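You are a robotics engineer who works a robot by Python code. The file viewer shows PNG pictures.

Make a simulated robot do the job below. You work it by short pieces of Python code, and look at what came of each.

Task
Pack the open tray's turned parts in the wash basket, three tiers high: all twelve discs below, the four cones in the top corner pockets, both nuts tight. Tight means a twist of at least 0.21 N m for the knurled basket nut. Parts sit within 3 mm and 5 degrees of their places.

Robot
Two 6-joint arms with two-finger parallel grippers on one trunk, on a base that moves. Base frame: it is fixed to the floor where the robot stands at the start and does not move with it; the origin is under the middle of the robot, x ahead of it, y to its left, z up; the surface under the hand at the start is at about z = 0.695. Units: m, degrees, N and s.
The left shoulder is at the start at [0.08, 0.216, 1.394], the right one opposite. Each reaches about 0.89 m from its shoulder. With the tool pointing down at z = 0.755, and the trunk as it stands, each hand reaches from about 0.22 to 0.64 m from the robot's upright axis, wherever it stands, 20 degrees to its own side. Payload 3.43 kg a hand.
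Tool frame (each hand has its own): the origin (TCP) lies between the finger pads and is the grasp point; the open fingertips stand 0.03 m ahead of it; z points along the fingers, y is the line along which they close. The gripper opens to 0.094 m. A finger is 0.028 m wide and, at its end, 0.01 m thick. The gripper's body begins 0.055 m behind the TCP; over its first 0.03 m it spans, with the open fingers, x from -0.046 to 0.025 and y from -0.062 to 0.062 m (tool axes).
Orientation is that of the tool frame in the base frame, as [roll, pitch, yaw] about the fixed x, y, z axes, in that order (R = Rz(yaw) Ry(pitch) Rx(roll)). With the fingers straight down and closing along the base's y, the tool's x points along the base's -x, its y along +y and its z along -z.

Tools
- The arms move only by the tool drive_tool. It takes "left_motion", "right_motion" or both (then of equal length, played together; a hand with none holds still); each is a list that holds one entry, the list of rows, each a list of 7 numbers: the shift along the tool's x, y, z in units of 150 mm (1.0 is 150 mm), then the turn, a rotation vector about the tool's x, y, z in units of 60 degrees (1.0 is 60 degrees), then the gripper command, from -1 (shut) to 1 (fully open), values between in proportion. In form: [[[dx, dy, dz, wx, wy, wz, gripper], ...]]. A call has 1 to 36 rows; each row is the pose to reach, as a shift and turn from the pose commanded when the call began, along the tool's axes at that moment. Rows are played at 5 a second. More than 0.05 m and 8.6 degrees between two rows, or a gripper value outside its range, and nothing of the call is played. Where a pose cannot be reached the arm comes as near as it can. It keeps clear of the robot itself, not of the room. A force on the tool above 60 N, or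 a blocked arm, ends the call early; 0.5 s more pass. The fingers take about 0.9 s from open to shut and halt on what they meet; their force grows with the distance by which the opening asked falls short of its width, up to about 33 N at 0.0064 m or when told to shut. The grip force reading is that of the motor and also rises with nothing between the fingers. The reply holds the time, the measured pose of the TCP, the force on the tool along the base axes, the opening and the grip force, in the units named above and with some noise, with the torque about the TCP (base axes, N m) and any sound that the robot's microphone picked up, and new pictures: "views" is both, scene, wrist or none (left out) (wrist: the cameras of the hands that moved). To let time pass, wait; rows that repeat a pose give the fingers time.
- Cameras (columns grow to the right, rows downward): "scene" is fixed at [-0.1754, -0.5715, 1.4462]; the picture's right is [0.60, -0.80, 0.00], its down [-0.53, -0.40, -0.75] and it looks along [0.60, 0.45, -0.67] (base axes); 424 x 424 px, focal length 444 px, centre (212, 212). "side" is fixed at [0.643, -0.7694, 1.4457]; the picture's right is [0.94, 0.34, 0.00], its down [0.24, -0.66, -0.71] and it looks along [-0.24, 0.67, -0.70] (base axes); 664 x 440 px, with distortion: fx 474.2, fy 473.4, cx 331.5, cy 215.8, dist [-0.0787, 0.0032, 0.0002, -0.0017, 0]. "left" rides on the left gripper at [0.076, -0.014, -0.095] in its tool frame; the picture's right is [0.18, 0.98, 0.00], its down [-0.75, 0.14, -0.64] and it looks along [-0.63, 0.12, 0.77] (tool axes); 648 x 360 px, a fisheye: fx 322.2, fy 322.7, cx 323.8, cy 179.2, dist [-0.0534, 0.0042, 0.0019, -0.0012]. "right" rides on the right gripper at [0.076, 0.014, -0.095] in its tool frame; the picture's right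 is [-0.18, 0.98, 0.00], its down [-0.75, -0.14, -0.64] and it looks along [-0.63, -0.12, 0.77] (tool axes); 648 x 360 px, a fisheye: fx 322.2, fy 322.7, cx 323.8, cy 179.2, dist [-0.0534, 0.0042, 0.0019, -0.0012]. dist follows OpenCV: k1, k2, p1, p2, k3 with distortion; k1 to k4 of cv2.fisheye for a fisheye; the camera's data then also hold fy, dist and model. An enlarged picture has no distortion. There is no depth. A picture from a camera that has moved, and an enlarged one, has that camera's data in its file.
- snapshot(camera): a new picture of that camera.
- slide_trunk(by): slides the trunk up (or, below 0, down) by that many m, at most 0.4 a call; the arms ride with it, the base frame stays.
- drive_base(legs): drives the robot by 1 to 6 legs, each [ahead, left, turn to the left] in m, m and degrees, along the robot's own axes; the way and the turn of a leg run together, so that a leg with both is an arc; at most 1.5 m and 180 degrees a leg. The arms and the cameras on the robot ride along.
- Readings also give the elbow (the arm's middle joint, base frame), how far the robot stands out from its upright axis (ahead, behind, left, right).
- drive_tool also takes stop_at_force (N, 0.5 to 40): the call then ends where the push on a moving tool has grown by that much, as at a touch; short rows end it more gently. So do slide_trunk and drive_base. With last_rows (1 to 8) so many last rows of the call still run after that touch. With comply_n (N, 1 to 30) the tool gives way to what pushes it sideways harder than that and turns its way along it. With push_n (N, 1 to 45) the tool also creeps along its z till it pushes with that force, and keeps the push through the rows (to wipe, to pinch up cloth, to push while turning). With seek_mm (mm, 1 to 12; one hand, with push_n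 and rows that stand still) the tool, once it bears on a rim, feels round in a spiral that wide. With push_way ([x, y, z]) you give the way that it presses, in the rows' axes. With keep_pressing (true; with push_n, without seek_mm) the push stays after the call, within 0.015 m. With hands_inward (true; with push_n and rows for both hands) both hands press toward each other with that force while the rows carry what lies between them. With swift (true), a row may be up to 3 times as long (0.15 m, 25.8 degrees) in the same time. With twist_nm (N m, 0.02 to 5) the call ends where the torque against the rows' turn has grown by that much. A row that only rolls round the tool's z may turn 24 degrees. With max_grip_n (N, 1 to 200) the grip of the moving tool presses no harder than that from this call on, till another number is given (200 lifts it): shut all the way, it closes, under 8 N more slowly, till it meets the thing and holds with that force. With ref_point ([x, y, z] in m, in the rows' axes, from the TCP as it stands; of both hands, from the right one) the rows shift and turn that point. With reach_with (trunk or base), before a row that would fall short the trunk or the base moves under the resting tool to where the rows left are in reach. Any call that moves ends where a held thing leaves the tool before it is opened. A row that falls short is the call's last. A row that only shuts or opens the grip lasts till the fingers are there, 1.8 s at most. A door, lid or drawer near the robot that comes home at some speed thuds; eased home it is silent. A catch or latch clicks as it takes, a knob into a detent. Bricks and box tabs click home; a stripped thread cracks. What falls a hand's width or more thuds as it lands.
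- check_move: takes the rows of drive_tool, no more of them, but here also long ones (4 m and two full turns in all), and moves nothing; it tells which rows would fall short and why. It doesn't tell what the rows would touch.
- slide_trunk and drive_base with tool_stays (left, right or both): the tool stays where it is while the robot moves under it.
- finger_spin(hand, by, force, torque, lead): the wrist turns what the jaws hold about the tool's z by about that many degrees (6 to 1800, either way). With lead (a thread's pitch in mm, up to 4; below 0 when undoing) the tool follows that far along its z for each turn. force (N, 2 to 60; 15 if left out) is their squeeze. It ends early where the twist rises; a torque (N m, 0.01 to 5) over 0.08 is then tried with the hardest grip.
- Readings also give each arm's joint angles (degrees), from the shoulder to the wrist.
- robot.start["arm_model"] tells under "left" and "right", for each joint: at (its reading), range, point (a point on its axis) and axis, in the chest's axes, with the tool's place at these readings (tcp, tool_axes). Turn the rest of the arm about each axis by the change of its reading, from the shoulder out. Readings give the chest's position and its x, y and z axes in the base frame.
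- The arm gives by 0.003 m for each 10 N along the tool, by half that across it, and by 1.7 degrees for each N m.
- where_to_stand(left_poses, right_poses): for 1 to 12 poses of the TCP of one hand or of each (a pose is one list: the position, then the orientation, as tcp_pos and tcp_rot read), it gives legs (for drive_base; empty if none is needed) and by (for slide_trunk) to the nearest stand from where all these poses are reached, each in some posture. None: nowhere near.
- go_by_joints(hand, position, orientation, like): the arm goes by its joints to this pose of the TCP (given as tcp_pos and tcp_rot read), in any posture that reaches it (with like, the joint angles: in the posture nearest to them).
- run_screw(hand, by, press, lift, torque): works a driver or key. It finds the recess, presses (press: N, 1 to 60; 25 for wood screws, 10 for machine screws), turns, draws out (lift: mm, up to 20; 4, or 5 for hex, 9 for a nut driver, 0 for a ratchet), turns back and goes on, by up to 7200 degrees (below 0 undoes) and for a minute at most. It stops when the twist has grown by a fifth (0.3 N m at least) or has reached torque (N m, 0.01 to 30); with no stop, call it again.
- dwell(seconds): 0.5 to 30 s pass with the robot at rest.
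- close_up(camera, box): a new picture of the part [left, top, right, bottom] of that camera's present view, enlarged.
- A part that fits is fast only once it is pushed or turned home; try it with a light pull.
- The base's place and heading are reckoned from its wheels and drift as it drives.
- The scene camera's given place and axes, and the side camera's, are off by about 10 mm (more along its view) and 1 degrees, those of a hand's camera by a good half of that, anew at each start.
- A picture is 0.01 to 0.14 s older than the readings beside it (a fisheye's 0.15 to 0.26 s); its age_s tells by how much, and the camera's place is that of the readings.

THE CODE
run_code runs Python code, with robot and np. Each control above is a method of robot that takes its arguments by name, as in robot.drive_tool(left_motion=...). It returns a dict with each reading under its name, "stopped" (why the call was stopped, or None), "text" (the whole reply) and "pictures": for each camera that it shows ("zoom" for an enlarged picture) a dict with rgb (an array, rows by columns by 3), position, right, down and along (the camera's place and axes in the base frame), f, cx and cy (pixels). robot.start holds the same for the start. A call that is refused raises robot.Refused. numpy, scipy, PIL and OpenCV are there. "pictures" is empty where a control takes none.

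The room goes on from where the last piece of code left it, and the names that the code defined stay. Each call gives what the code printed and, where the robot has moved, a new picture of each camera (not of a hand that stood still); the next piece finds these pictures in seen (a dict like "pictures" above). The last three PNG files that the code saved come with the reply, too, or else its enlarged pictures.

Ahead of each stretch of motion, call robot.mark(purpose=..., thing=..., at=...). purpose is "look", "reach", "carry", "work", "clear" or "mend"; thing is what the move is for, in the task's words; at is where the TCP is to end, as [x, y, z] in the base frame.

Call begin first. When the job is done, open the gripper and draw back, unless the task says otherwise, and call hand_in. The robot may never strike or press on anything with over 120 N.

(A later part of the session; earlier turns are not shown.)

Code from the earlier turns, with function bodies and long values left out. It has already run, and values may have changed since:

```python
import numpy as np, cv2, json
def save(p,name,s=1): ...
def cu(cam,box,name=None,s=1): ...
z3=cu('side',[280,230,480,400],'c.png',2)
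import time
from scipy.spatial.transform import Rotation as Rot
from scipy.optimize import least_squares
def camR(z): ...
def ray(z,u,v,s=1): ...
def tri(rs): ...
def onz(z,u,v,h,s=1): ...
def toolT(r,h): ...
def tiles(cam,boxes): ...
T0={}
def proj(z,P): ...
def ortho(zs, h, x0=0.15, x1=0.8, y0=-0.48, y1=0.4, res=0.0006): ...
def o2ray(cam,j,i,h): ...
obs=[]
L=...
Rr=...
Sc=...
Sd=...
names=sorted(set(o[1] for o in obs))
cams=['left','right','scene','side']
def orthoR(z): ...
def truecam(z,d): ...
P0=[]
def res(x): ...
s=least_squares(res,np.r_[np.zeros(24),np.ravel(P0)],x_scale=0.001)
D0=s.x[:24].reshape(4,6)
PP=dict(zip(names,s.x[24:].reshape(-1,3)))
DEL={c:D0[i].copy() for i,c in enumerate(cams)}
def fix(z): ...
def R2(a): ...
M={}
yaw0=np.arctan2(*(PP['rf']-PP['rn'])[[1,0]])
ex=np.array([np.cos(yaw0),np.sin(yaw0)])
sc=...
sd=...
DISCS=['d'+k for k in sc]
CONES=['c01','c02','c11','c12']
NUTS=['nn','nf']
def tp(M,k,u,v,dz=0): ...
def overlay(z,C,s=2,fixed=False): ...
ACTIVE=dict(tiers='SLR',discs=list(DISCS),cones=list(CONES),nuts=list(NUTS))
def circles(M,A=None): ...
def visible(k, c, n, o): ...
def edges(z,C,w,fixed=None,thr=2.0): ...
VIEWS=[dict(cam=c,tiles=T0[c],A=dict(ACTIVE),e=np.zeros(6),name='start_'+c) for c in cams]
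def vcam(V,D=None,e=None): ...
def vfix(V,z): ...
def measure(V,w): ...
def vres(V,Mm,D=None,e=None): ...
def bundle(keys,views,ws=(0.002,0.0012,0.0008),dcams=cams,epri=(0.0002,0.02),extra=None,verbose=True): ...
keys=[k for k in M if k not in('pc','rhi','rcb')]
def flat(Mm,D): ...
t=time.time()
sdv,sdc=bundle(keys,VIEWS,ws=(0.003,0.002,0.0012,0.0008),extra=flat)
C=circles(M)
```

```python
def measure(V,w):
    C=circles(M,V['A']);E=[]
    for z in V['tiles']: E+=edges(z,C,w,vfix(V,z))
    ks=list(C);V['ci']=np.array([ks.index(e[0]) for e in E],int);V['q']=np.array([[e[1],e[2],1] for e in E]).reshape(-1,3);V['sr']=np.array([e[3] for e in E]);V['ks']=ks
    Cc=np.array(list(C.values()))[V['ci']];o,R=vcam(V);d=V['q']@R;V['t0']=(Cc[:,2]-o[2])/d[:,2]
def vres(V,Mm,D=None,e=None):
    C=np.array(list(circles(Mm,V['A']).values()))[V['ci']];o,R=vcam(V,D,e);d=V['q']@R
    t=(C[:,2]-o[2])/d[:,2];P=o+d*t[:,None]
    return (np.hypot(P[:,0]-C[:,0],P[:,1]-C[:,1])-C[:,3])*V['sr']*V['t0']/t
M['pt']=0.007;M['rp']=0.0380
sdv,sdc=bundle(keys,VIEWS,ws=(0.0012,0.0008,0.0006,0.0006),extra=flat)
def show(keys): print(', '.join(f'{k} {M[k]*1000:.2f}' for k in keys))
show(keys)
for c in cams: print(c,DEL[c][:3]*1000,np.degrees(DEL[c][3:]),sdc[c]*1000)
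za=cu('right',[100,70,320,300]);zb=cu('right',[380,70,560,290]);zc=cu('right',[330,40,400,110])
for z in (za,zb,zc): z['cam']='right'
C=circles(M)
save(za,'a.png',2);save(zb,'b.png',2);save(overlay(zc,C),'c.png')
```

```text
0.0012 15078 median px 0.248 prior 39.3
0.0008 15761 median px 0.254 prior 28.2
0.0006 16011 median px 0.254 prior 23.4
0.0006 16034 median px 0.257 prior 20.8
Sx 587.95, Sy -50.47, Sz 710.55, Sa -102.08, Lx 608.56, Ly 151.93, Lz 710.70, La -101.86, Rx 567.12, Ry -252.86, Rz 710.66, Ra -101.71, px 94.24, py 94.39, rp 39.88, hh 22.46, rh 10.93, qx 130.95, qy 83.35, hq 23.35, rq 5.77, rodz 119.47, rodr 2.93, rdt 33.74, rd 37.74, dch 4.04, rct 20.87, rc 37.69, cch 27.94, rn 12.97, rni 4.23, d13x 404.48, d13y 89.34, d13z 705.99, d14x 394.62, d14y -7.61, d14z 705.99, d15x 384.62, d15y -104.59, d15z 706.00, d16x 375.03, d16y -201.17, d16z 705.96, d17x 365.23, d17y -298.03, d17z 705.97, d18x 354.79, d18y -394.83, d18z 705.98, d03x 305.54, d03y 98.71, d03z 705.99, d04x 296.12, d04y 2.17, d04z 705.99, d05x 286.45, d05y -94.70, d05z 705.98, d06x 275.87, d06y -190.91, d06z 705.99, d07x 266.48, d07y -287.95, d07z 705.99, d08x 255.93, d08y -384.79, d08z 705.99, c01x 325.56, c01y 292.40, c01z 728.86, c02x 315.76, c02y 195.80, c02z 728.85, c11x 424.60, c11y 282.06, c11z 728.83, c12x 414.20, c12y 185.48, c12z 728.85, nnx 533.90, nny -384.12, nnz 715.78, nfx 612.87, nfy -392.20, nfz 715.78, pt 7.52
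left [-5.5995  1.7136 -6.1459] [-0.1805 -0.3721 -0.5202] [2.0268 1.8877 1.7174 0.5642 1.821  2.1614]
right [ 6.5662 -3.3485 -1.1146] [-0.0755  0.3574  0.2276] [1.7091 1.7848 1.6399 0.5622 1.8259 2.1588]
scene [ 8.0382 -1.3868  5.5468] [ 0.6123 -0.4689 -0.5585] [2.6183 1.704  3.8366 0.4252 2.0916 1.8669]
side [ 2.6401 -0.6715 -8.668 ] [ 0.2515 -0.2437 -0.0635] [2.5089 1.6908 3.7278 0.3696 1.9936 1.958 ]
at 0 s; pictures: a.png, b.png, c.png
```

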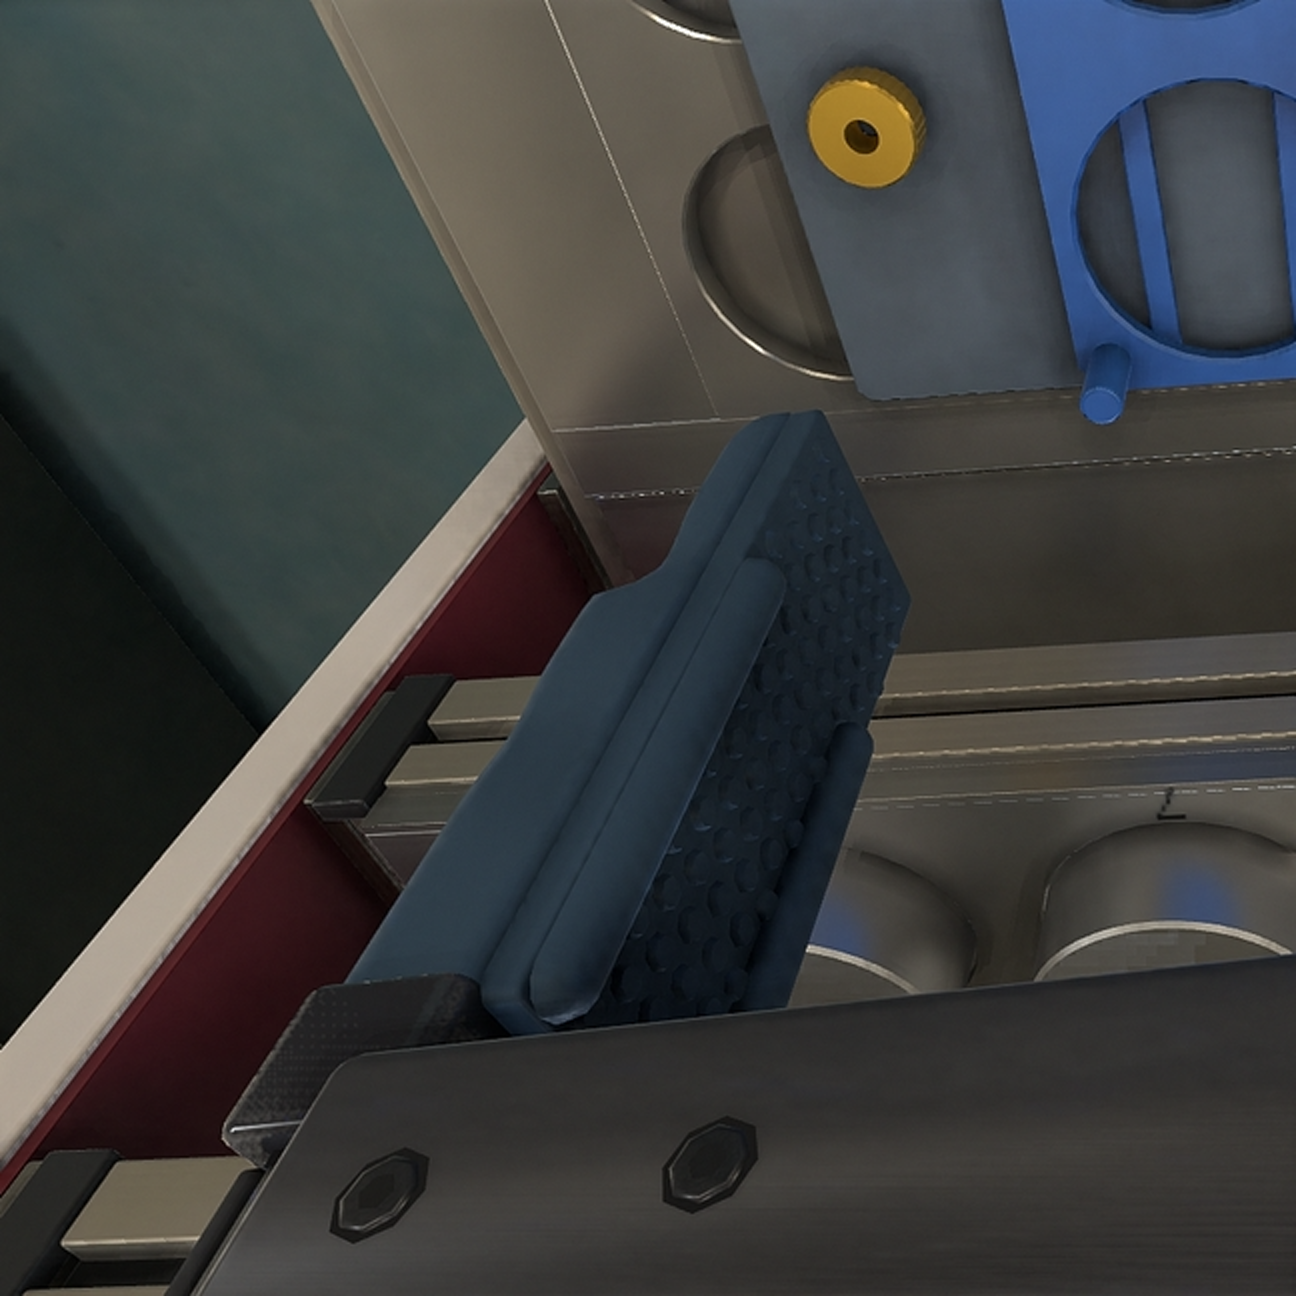

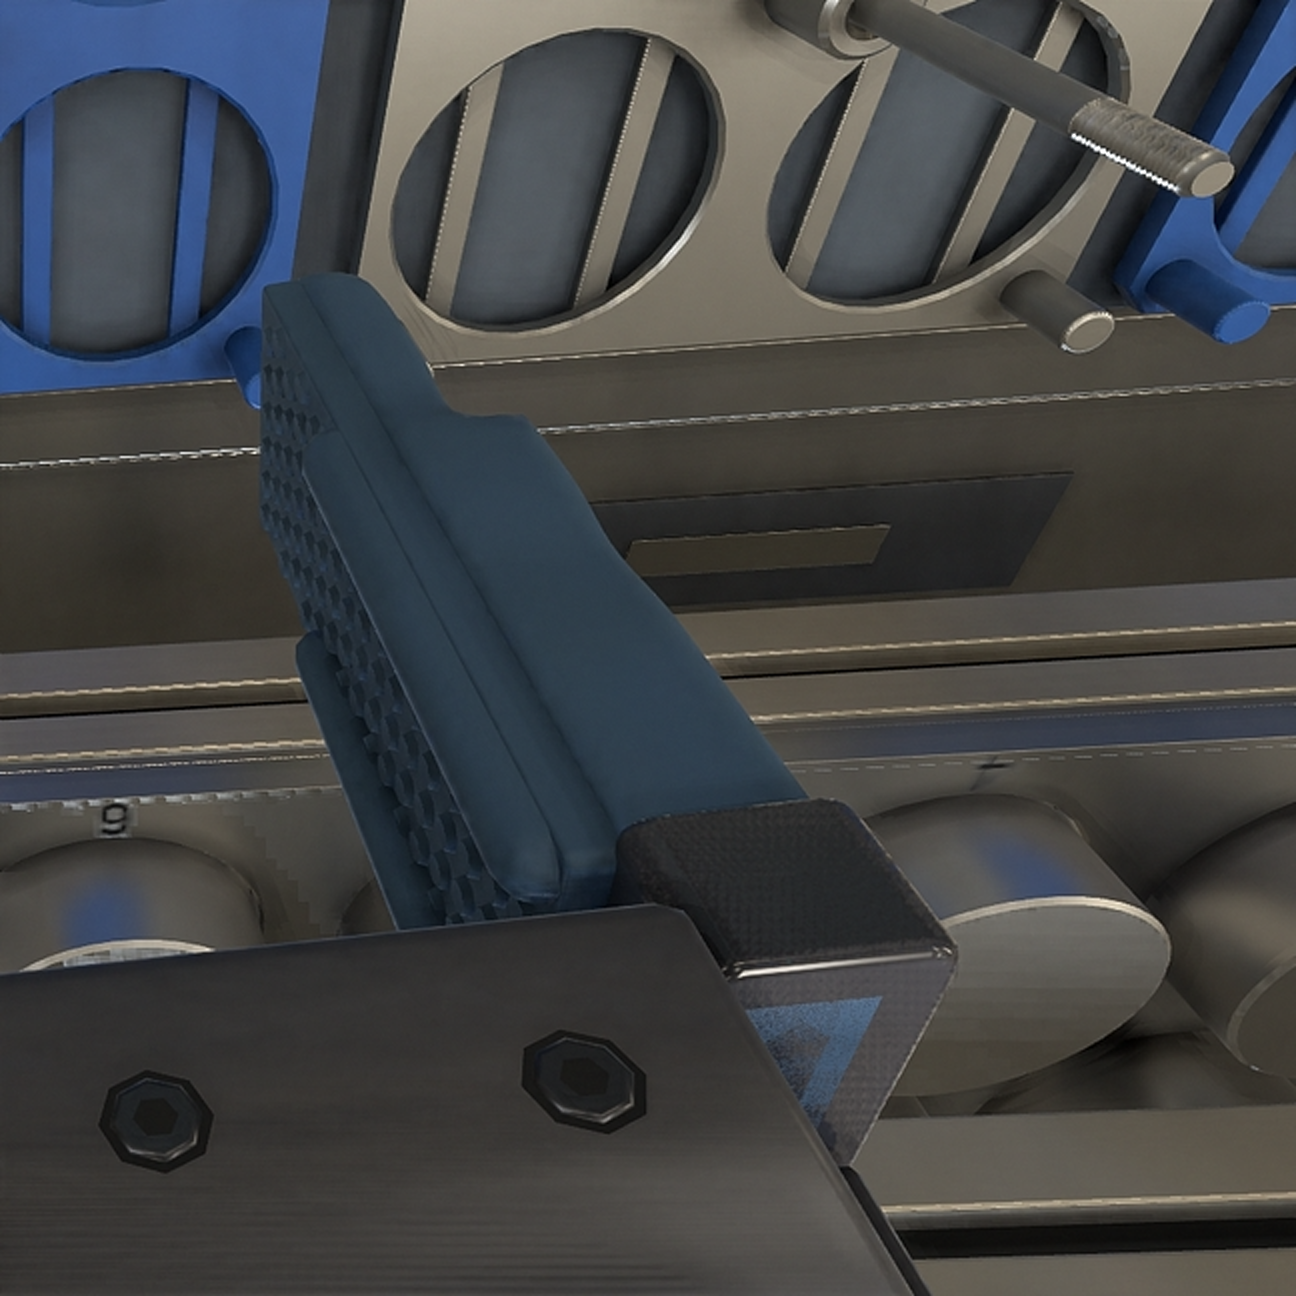

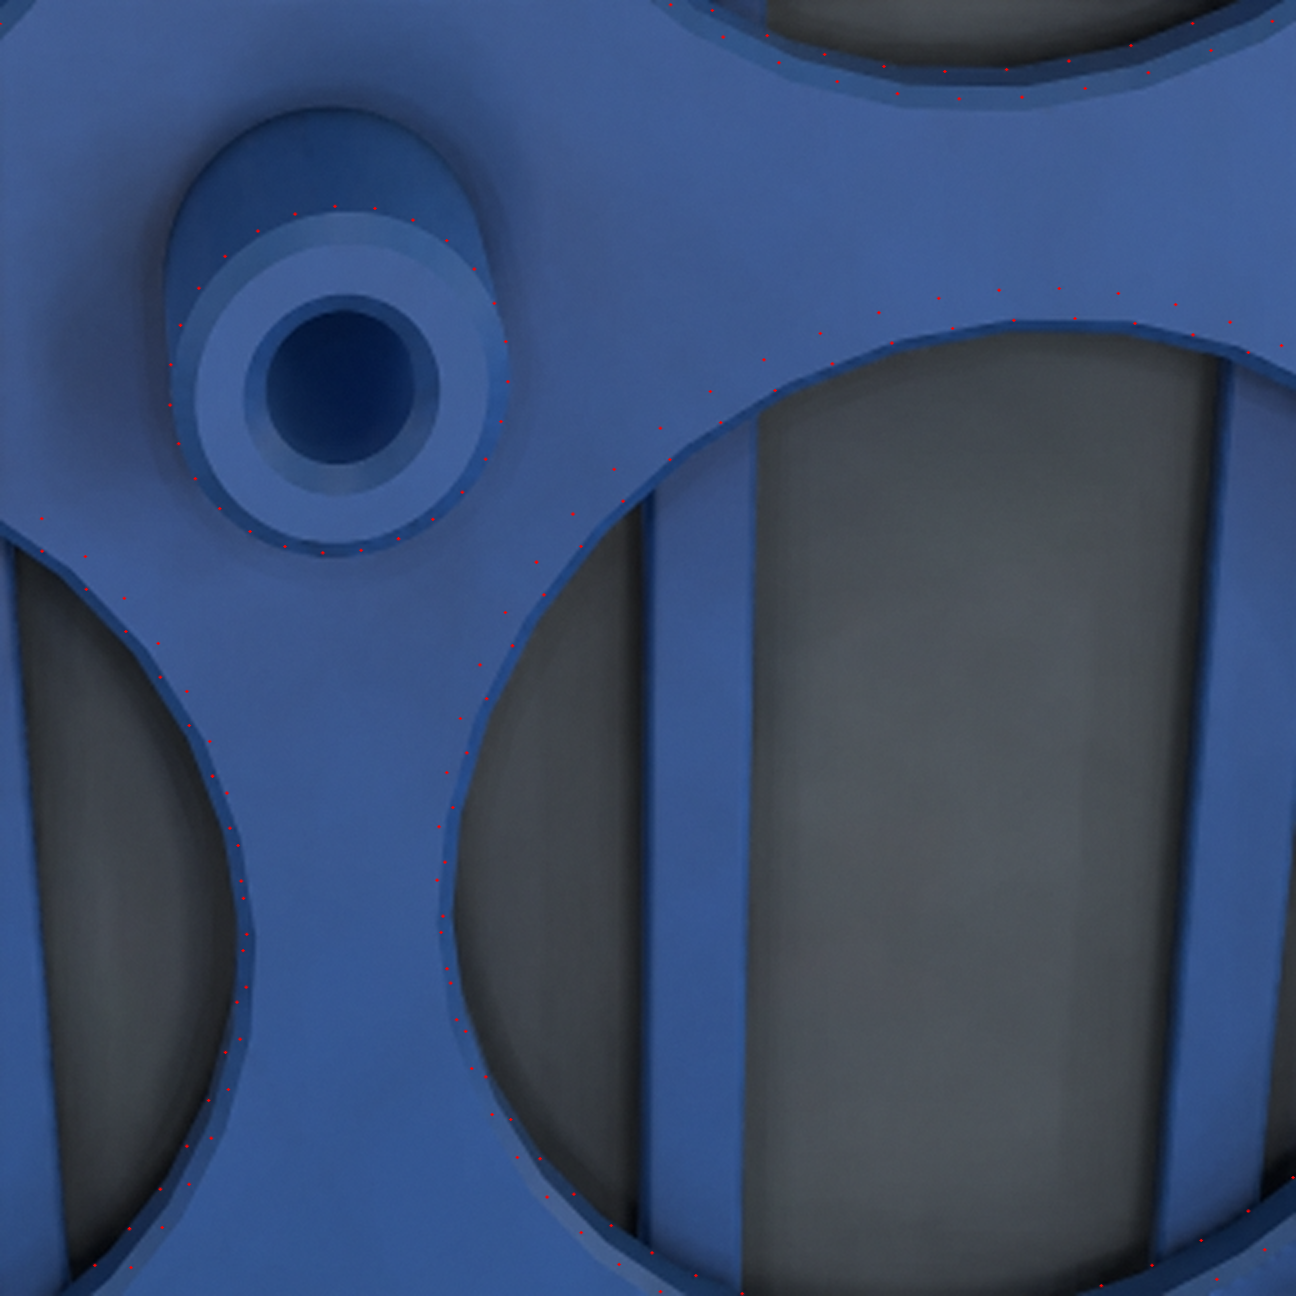

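```python
import inspect
M.update(rp=0.0390,rpo=0.0403,pc=0.0012,pt=0.006,hh=0.0245,rh=0.0095,rhi=0.0065,rq=0.005,hq=0.0245)
def circles(M,A=None):
    A=A or ACTIVE
    C={}
    for k in A['tiers']:
        kk=k[0]
        for i in (-1,0,1):
            for j in (-1,1):
                if (k,i,j) in A.get('full',()): continue
                C[f'{kk}P{k}{i}{j}']=tp(M,k,i*M['px'],j*M['py']/2,0)+(M['rpo'],)
                C[f'{kk}p{k}{i}{j}']=tp(M,k,i*M['px'],j*M['py']/2,-M['pc'])+(M['rp'],)
                C[f'{kk}w{k}{i}{j}']=tp(M,k,i*M['px'],j*M['py']/2,-M['pt'])+(M['rp'],)
        for i in (-1,1):
            C[f'{kk}h{k}{i}']=tp(M,k,i*M['px']/2,0,M['hh'])+(M['rh'],)
            C[f'{kk}i{k}{i}']=tp(M,k,i*M['px']/2,0,M['hh'])+(M['rhi'],)
            for j in (-1,1): C[f'{kk}q{k}{i}{j}']=tp(M,k,i*M['qx'],j*M['qy'],M['hq'])+(M['rq'],)
    for i in A.get('rods',(-1,1)): C[f'Sr{i}']=tp(M,'S',i*M['px']/2,0,M['rodz'])+(M['rodr'],)
    for k in A['discs']:
        C[k+'t']=(M[k+'x'],M[k+'y'],M[k+'z'],M['rdt']);C[k+'o']=(M[k+'x'],M[k+'y'],M[k+'z']-M['dch'],M['rd'])
    for k in A['cones']:
        C[k+'t']=(M[k+'x'],M[k+'y'],M[k+'z'],M['rct']);C[k+'o']=(M[k+'x'],M[k+'y'],M[k+'z']-M['cch'],M['rc'])
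    for k in A['nuts']:
        C[k+'t']=(M[k+'x'],M[k+'y'],M[k+'z'],M['rn']);C[k+'i']=(M[k+'x'],M[k+'y'],M[k+'z'],M['rni'])
    return C
def visible(k,c,n,o):
    P=np.array(c[:3])+c[3]*n; v=o-P; v/=np.linalg.norm(v,axis=1)[:,None]
    f=(v*n).sum(1); up=v[:,2]
    if k[0] in 'SLR' and k[1]=='p': return (f>0.03)&(f<up*0.4)
    if k[0] in 'SLR' and k[1]=='P': return (f<0.1)|(f>up*0.95)
    if k[0] in 'SLR' and k[1]=='w': return f<-0.25
    if k[0] in 'SLR' and k[1]=='i': return (f<0.1)|(f>up*0.95)
    if k[0] in 'SLR' and k[1] in 'hqr': return (f>-0.1)|(-f>up*0.95)
    if k[0] in 'dc' and k[-1]=='o': return f>0.12
    if k[0]=='d' and k[-1]=='t': return (f+up>0.5)|(-f>up*0.97)
    return np.ones(len(n),bool)
def bundle(keys,views,ws=(0.002,0.0012,0.0008),dcams=cams,epri=(0.0002,0.02),extra=None,verbose=True,damp=1.0):
    hv=[V for V in views if V['cam'] in ('left','right') or V.get('free')]
    for w in ws:
        for V in views:
            if not V.get('frozen'): measure(V,w)
        x=np.r_[[M[k] for k in keys],np.ravel([DEL[c] for c in dcams]),np.ravel([V['e'] for V in hv])]
        xm=x[:len(keys)].copy()
        def unpack(x):
            Mm=dict(M);Mm.update(zip(keys,x[:len(keys)]));D=dict(DEL);n=len(keys)
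            for c in dcams: D[c]=x[n:n+6];n+=6
            E={}
            for V in hv: E[id(V)]=x[n:n+6];n+=6
            return Mm,D,E
        def pri(Mm,D,E,x):
            p=[]
            for c in dcams:
                s=0.55 if c in('left','right') else 1; p+=list(D[c][:3]/(0.007*s))+list(D[c][3:]/np.radians(0.7*s))
            for V in hv:
                ep=V.get('epri',epri);p+=list(E[id(V)][:3]/ep[0])+list(E[id(V)][3:]/np.radians(ep[1]))
            p+=list((x[:len(keys)]-xm)/damp)
            if extra: p+=list(extra(Mm,D))
            return np.array(p)
        off=np.cumsum([0]+[len(V['ci']) for V in views])
        def f(x,i=None,r0=None):
            Mm,D,E=unpack(x)
            if i is None or i<len(keys): r=np.concatenate([vres(V,Mm,D[V['cam']],E.get(id(V))) for V in views])
            else:
                r=r0.copy();b=(i-len(keys))//6
                for n,V in enumerate(views):
                    if (b<len(dcams) and V['cam']==dcams[b]) or (b>=len(dcams) and V is hv[b-len(dcams)]): r[off[n]:off[n+1]]=vres(V,Mm,D[V['cam']],E.get(id(V)))
            return r,pri(Mm,D,E,x)
        for it in range(3):
            r,p=f(x);J=np.zeros((len(r),len(x)));Jp=np.zeros((len(p),len(x)))
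            for i in range(len(x)):
                xx=x.copy();xx[i]+=1e-7;r2,p2=f(xx,i,r);J[:,i]=(r2-r)/1e-7;Jp[:,i]=(p2-p)/1e-7
            sc_=max(0.6,w*700);dx=np.zeros(len(x))
            for k in range(8):
                wt=1/(1+((r+J@dx)/sc_)**2)/1.5**2
                Hh=J.T@(J*wt[:,None])+Jp.T@Jp;dx=-np.linalg.solve(Hh,J.T@(wt*r)+Jp.T@p)
            x=x+dx
            if np.abs(dx).max()<2e-4: break
        Mm,D,E=unpack(x);M.update(Mm);DEL.update(D)
        for V in hv: V['e']=E[id(V)]
        r,p=f(x)
        if verbose: print(w,len(r),'median px',np.median(abs(r)).round(3),'prior',np.sum(p**2).round(1))
    sd_=np.sqrt(np.diag(np.linalg.inv(Hh)));return dict(zip(keys,sd_)),{c:sd_[len(keys)+6*i:len(keys)+6*i+6] for i,c in enumerate(dcams)}
keys=[k for k in M if k not in('pc','rcb')]
sdv,sdc=bundle(keys,VIEWS,ws=(0.0008,0.0006,0.0005),extra=flat)
show(keys)
for c in cams: print(c,DEL[c][:3]*1000,np.degrees(DEL[c][3:]),sdc[c]*1000)
# nominal mounts
MOUNT={}
for h in ('left','right'):
    T=toolT(robot.start,h);z=T0[h][0]
    print(h,T[:3,:3].T@(z['position']-T[:3,3]),(orthoR(z)@T[:3,:3]).round(4).tolist())
T=toolT(robot.start,'right')
for z,(u,v) in ((za,(822,409)),(za,(910,602)),(zb,(262,285)),(zb,(261,512))):
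    for zz in (z,fix(z)):
        o,d=ray(zz,u,v,2);o=T[:3,:3].T@(o-T[:3,3]);d=T[:3,:3].T@d;print((o+d*(0.03-o[2])/d[2])*1000,end=' ')
    print()
zd=cu('left',[140,80,260,200]);ze=cu('left',[380,100,500,220])
for z in (zd,ze): z['cam']='left'
save(zd,'a.png',2);save(ze,'b.png',2);save(overlay(zc,circles(M)),'c.png')
```

```text
0.0008 17831 median px 0.244 prior 16.5
0.0006 18329 median px 0.266 prior 16.4
0.0005 18386 median px 0.269 prior 16.3
Sx 588.83, Sy -49.16, Sz 705.35, Sa -101.99, Lx 609.60, Ly 154.49, Lz 705.31, La -102.03, Rx 567.94, Ry -252.68, Rz 705.34, Ra -101.81, px 94.83, py 94.86, rp 39.78, hh 24.86, rh 9.47, rhi 6.27, qx 132.19, qy 83.80, hq 24.30, rq 5.54, rodz 120.72, rodr 2.94, rdt 33.93, rd 37.95, dch 4.06, rct 20.99, rc 37.92, cch 28.08, rn 13.04, rni 4.25, d13x 404.29, d13y 91.49, d13z 701.39, d14x 394.37, d14y -6.01, d14z 701.39, d15x 384.32, d15y -103.58, d15z 701.40, d16x 374.66, d16y -200.70, d16z 701.37, d17x 364.83, d17y -298.10, d17z 701.38, d18x 354.34, d18y -395.44, d18z 701.39, d03x 304.77, d03y 100.91, d03z 701.41, d04x 295.30, d04y 3.80, d04z 701.39, d05x 285.58, d05y -93.59, d05z 701.39, d06x 274.97, d06y -190.38, d06z 701.39, d07x 265.51, d07y -287.98, d07z 701.39, d08x 254.92, d08y -385.36, d08z 701.40, c01x 324.88, c01y 295.74, c01z 724.39, c02x 315.04, c02y 198.59, c02z 724.39, c11x 424.48, c11y 285.44, c11z 724.37, c12x 414.03, c12y 188.22, c12z 724.39, nnx 534.37, nny -384.66, nnz 711.22, nfx 613.82, nfy -392.81, nfz 711.22, pt 6.46, rpo 40.41
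left [-2.8428  0.5446 -3.7707] [-0.175  -0.3635 -0.5072] [3.1154 2.5767 2.6238 0.5498 2.2132 2.6358]
right [ 6.5552 -4.9766  1.0876] [-0.0554  0.3475  0.19  ] [2.4334 2.3985 2.4978 0.5326 2.2155 2.6324]
scene [7.4945 1.8074 3.1355] [ 0.5886 -0.455  -0.5483] [3.4391 2.7941 4.6384 0.4061 2.5496 2.2874]
side [  2.6934   1.8691 -10.5449] [ 0.2412 -0.2507 -0.0576] [3.2235 2.7008 4.3295 0.3463 2.4348 2.3989]
left [ 0.0764 -0.0134 -0.0953] [[0.1848, 0.9828, -0.0014], [-0.7549, 0.1411, -0.6404], [-0.6292, 0.1194, 0.768]]
right [ 0.0759  0.0153 -0.0947] [[-0.184, 0.9829, 0.0005], [-0.7551, -0.141, -0.6403], [-0.6293, -0.1182, 0.7682]]
[ 10.3789 -47.9094  30.    ] [ 14.5703 -39.8586  30.    ] 
[-16.6054 -48.3039  30.    ] [-11.5594 -40.2481  30.    ] 
[10.2551 45.501  30.    ] [14.638 50.6   30.   ] 
[-16.6859  45.7404  30.    ] [-11.3211  50.7823  30.    ]
at 0 s; pictures: a.png, b.png, c.png
```

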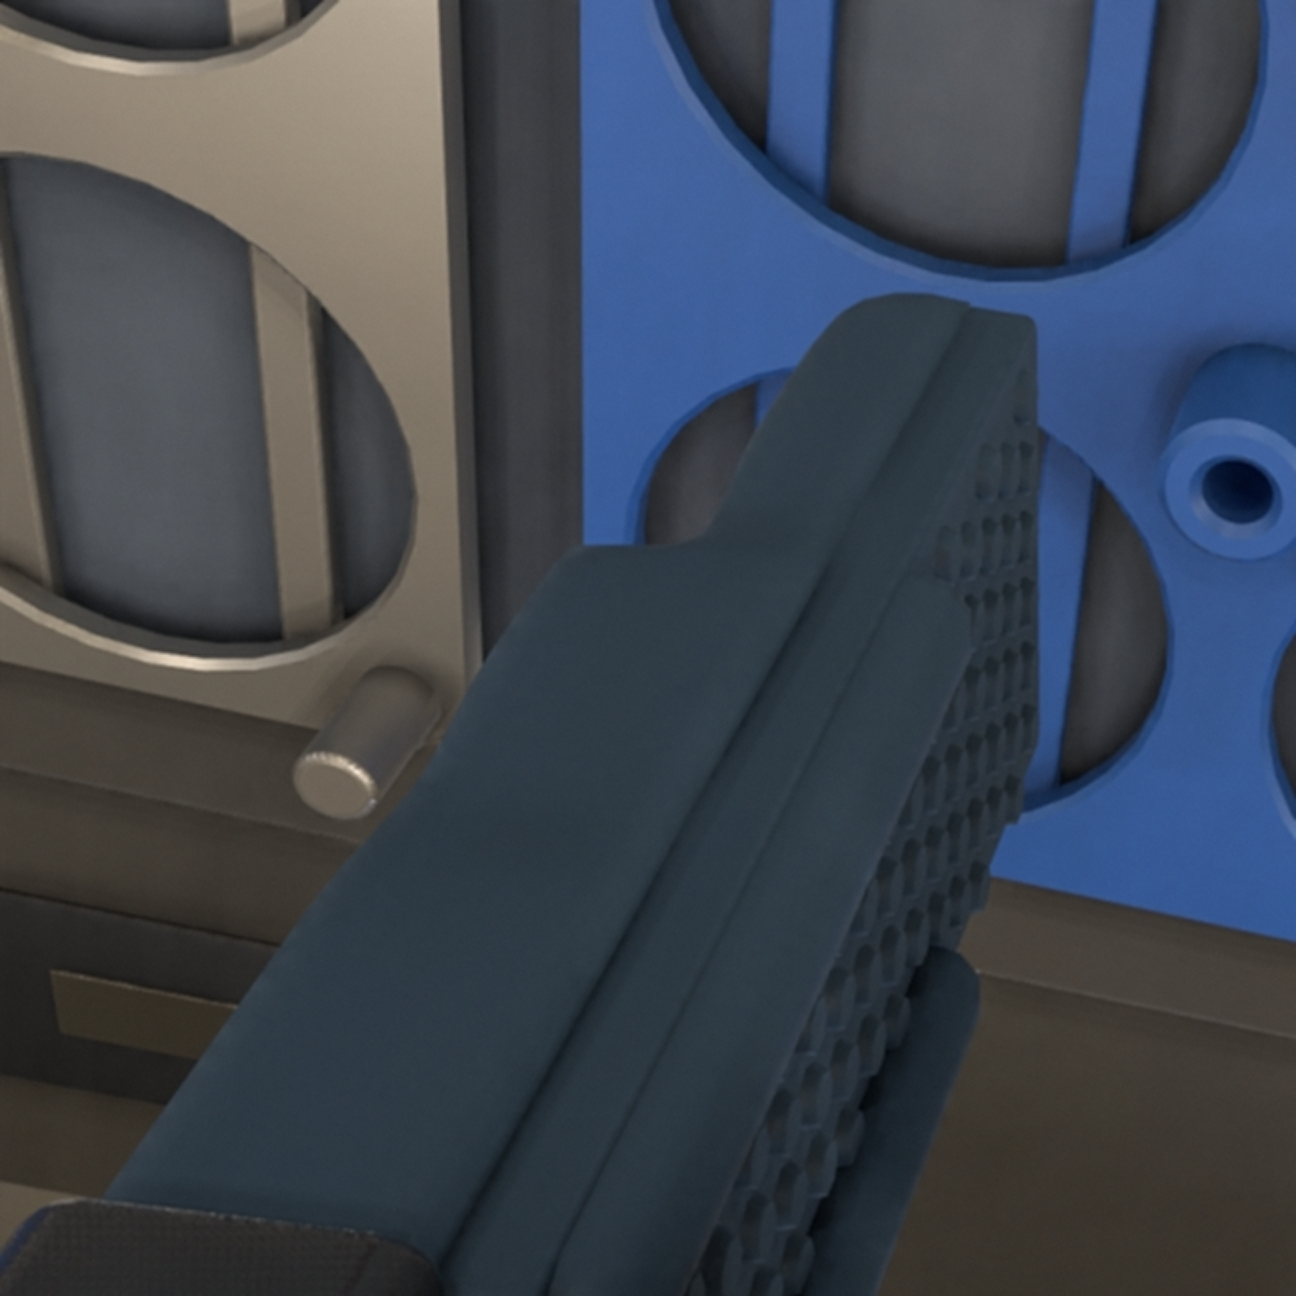

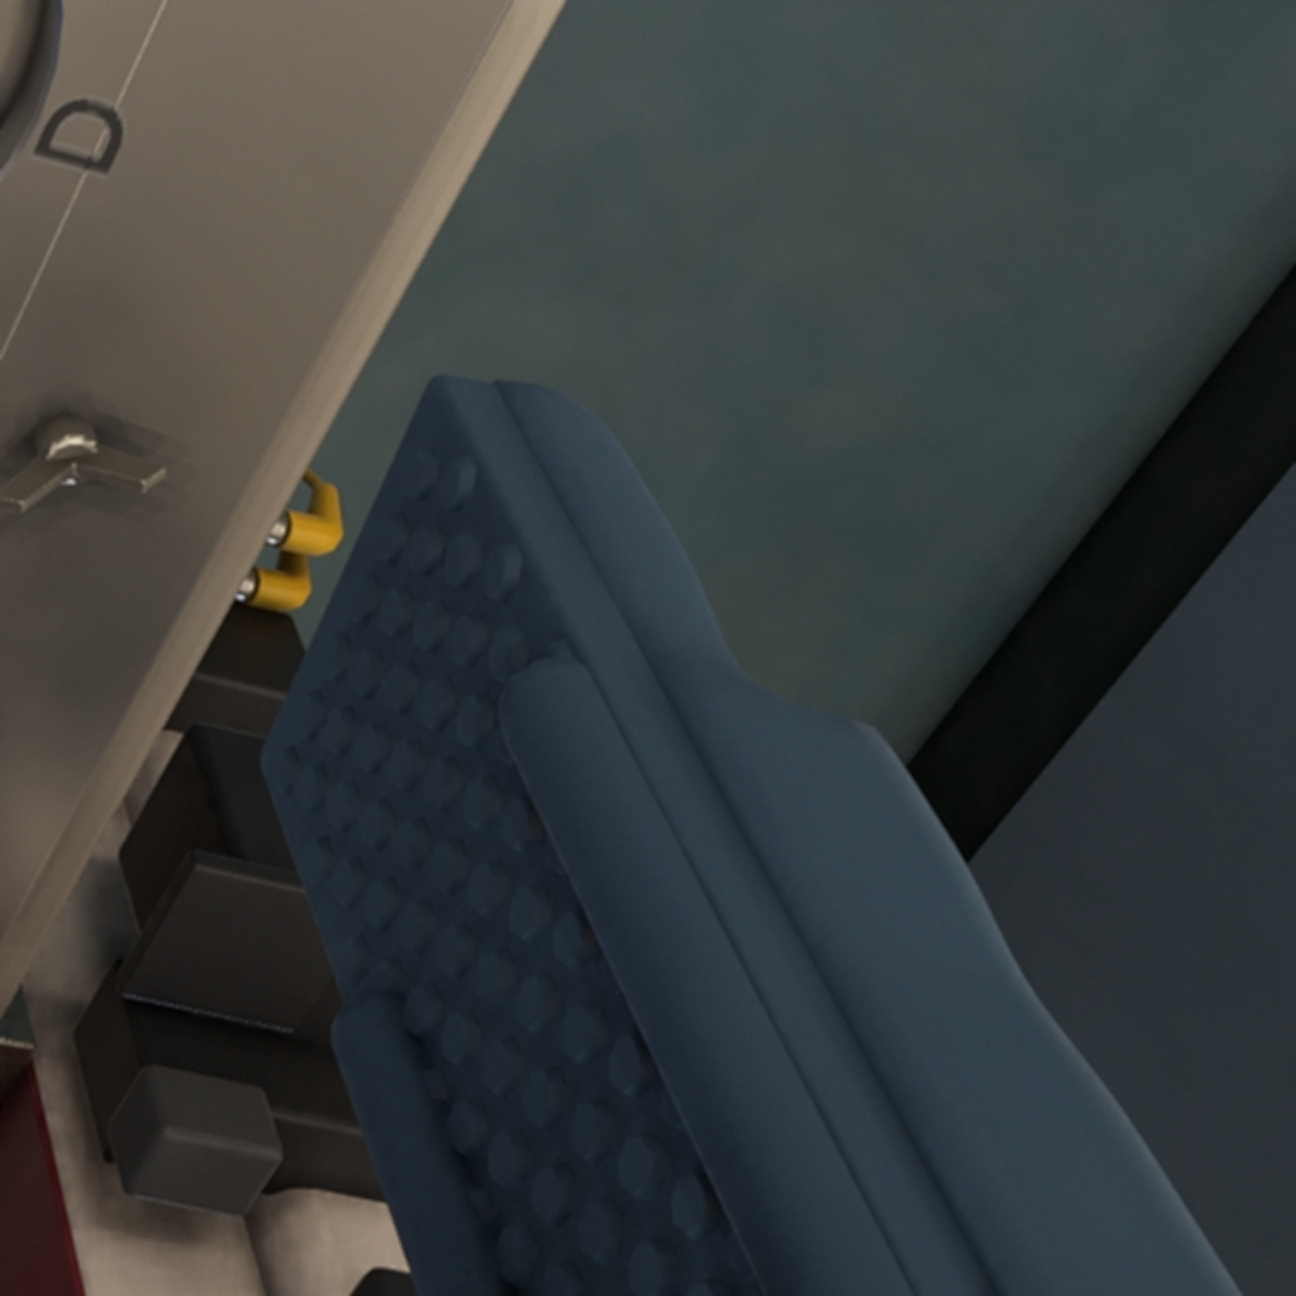

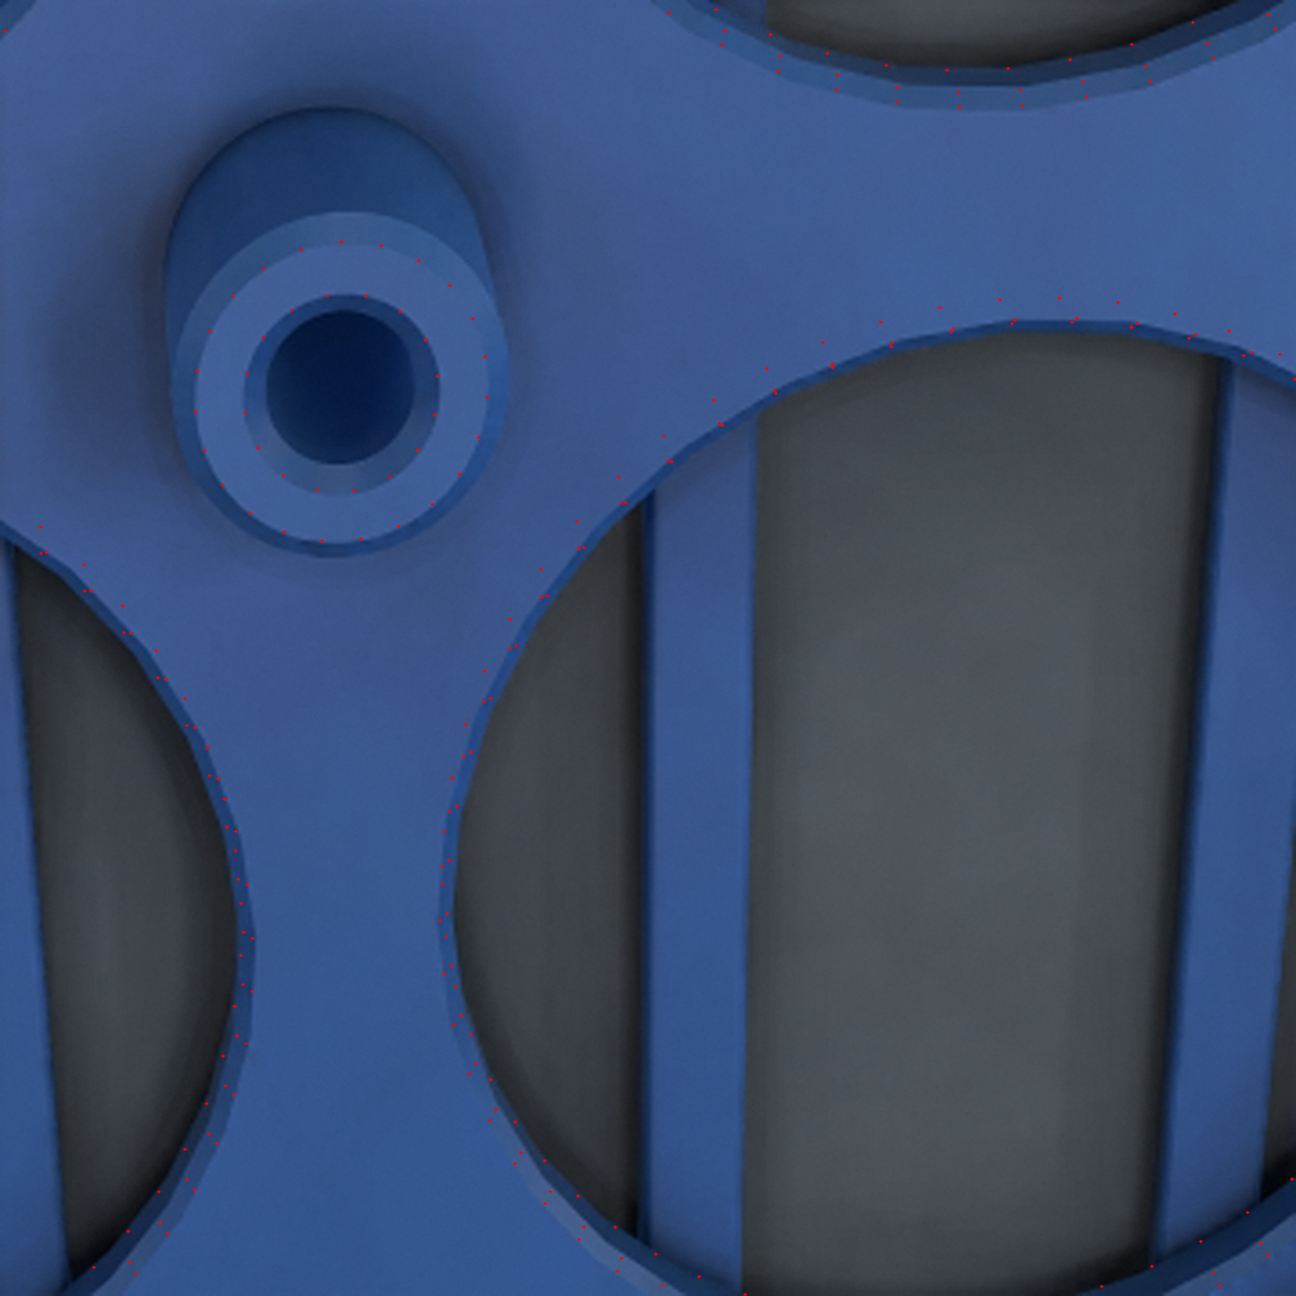

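```python
def mk_mount(h):
    s=1 if h=='left' else -1
    R=np.array([[0.1844*s,0.9828,0],[-0.755,0.141*s,-0.6403],[-0.6293,0.1188*s,0.768]]);U,_,Vt=np.linalg.svd(R)
    return np.array([0.076,-0.014*s,-0.095]),U@Vt
MOUNT={h:mk_mount(h) for h in('left','right')}
def nq(z,u,v,s=2): return np.array([((u+.5)/s-.5-z['cx'])/z['f'],((v+.5)/s-.5-z['cy'])/z['f']])
FING={'right':[(nq(za,822,409),1,-1),(nq(za,910,602),-1,-1),(nq(zb,262,285),1,1),(nq(zb,261,512),-1,1)],
      'left':[(nq(zd,1035,318),1,-1),(nq(zd,1040,748),-1,-1),(nq(ze,440,375),1,1),(nq(ze,262,765),-1,1)]}
M['wf']=0.0135;M['zf']=0.0295;M['yf']=0.047
def camintool(h,D=None):
    D=DEL[h] if D is None else D;o,R0=MOUNT[h];return o+R0.T@D[:3],Rot.from_rotvec(D[3:]).as_matrix()@R0
def fing(Mm,D):
    r=[]
    for h in FING:
        o,R=camintool(h,D[h])
        for q,a,b in FING[h]:
            p=R@(np.array([a*Mm['wf'],b*Mm['yf'],Mm['zf']])-o);r+=list((p[:2]/p[2]-q)*p[2]/0.0003)
    return np.r_[r,(Mm['wf']-0.0137)/0.0004,(Mm['zf']-0.0297)/0.0005,(Mm['yf']-0.0471)/0.0004]
def ex1(Mm,D): return np.r_[flat(Mm,D),fing(Mm,D)]
keys=[k for k in M if k not in('pc','rcb')]
sdv,sdc=bundle(keys,VIEWS,ws=(0.0006,0.0005),extra=ex1)
show(keys);print(fing(M,DEL).round(1))
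for c in cams: print(c,DEL[c][:3]*1000,np.degrees(DEL[c][3:]),sdc[c]*1000)
print({k:round(sdv[k]*1000,2) for k in ('Sx','Sy','Sz','Sa','d13x','d13y','d18x','d18y')})
zA=cu('side',[340,0,664,215],'a.png',2);zB=cu('scene',[200,0,424,224],'b.png',3);zC=cu('side',[340,200,664,440],'c.png',2)
```

```text
0.0006 18420 median px 0.268 prior 26.6
0.0005 18534 median px 0.265 prior 26.4
Sx 587.92, Sy -51.44, Sz 707.18, Sa -100.32, Lx 608.48, Ly 153.35, Lz 707.15, La -100.40, Rx 567.22, Ry -256.11, Rz 707.17, Ra -100.20, px 95.35, py 95.37, rp 40.19, hh 24.98, rh 9.51, rhi 6.30, qx 132.55, qy 84.31, hq 24.31, rq 5.83, rodz 121.37, rodr 2.95, rdt 34.11, rd 38.15, dch 4.10, rct 21.11, rc 38.09, cch 28.25, rn 13.11, rni 4.28, d13x 402.12, d13y 89.70, d13z 703.17, d14x 392.31, d14y -8.35, d14z 703.17, d15x 382.36, d15y -106.47, d15z 703.19, d16x 372.82, d16y -204.13, d16z 703.17, d17x 363.09, d17y -302.09, d17z 703.17, d18x 352.72, d18y -399.98, d18z 703.19, d03x 302.05, d03y 99.01, d03z 703.20, d04x 292.70, d04y 1.36, d04z 703.18, d05x 283.08, d05y -96.60, d05z 703.18, d06x 272.57, d06y -193.92, d06z 703.18, d07x 263.23, d07y -292.05, d07z 703.18, d08x 252.73, d08y -390.00, d08z 703.19, c01x 321.97, c01y 294.92, c01z 726.32, c02x 312.23, c02y 197.25, c02z 726.31, c11x 422.07, c11y 284.69, c11z 726.29, c12x 411.78, c12y 186.95, c12z 726.31, nnx 533.72, nny -388.87, nnz 713.11, nfx 613.60, nfy -396.93, nfz 713.11, pt 6.70, rpo 40.63, wf 13.50, zf 29.89, yf 46.83
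[-0.6 -0.2  0.6 -0.4  0.3  0.2 -0.4  0.8  0.2 -0.2 -0.4 -0.5  0.1  0.3  0.3  0.1 -0.5  0.4 -0.7]
left [-3.5326  1.2044 -8.101 ] [-0.1647 -0.421  -0.4367] [0.1849 0.3782 1.1776 0.5442 0.6906 0.709 ]
right [ 2.8943 -2.7386 -1.973 ] [-0.06    0.2932  0.2677] [0.1788 0.3711 1.1773 0.5302 0.6934 0.7055]
scene [10.1311  2.2479 -6.1011] [ 0.5885 -0.3828 -0.486 ] [1.0096 0.8416 0.9605 0.4009 0.7705 0.5779]
side [  1.249    1.9169 -18.8888] [ 0.2381 -0.1807  0.0067] [0.8246 1.0945 0.8131 0.3435 0.6309 0.6383]
{'Sx': np.float64(0.69), 'Sy': np.float64(0.19), 'Sz': np.float64(1.28), 'Sa': np.float64(0.89), 'd13x': np.float64(0.6), 'd13y': np.float64(0.28), 'd18x': np.float64(0.63), 'd18y': np.float64(0.46)}
at 0 s; pictures: a.png, b.png, c.png
```

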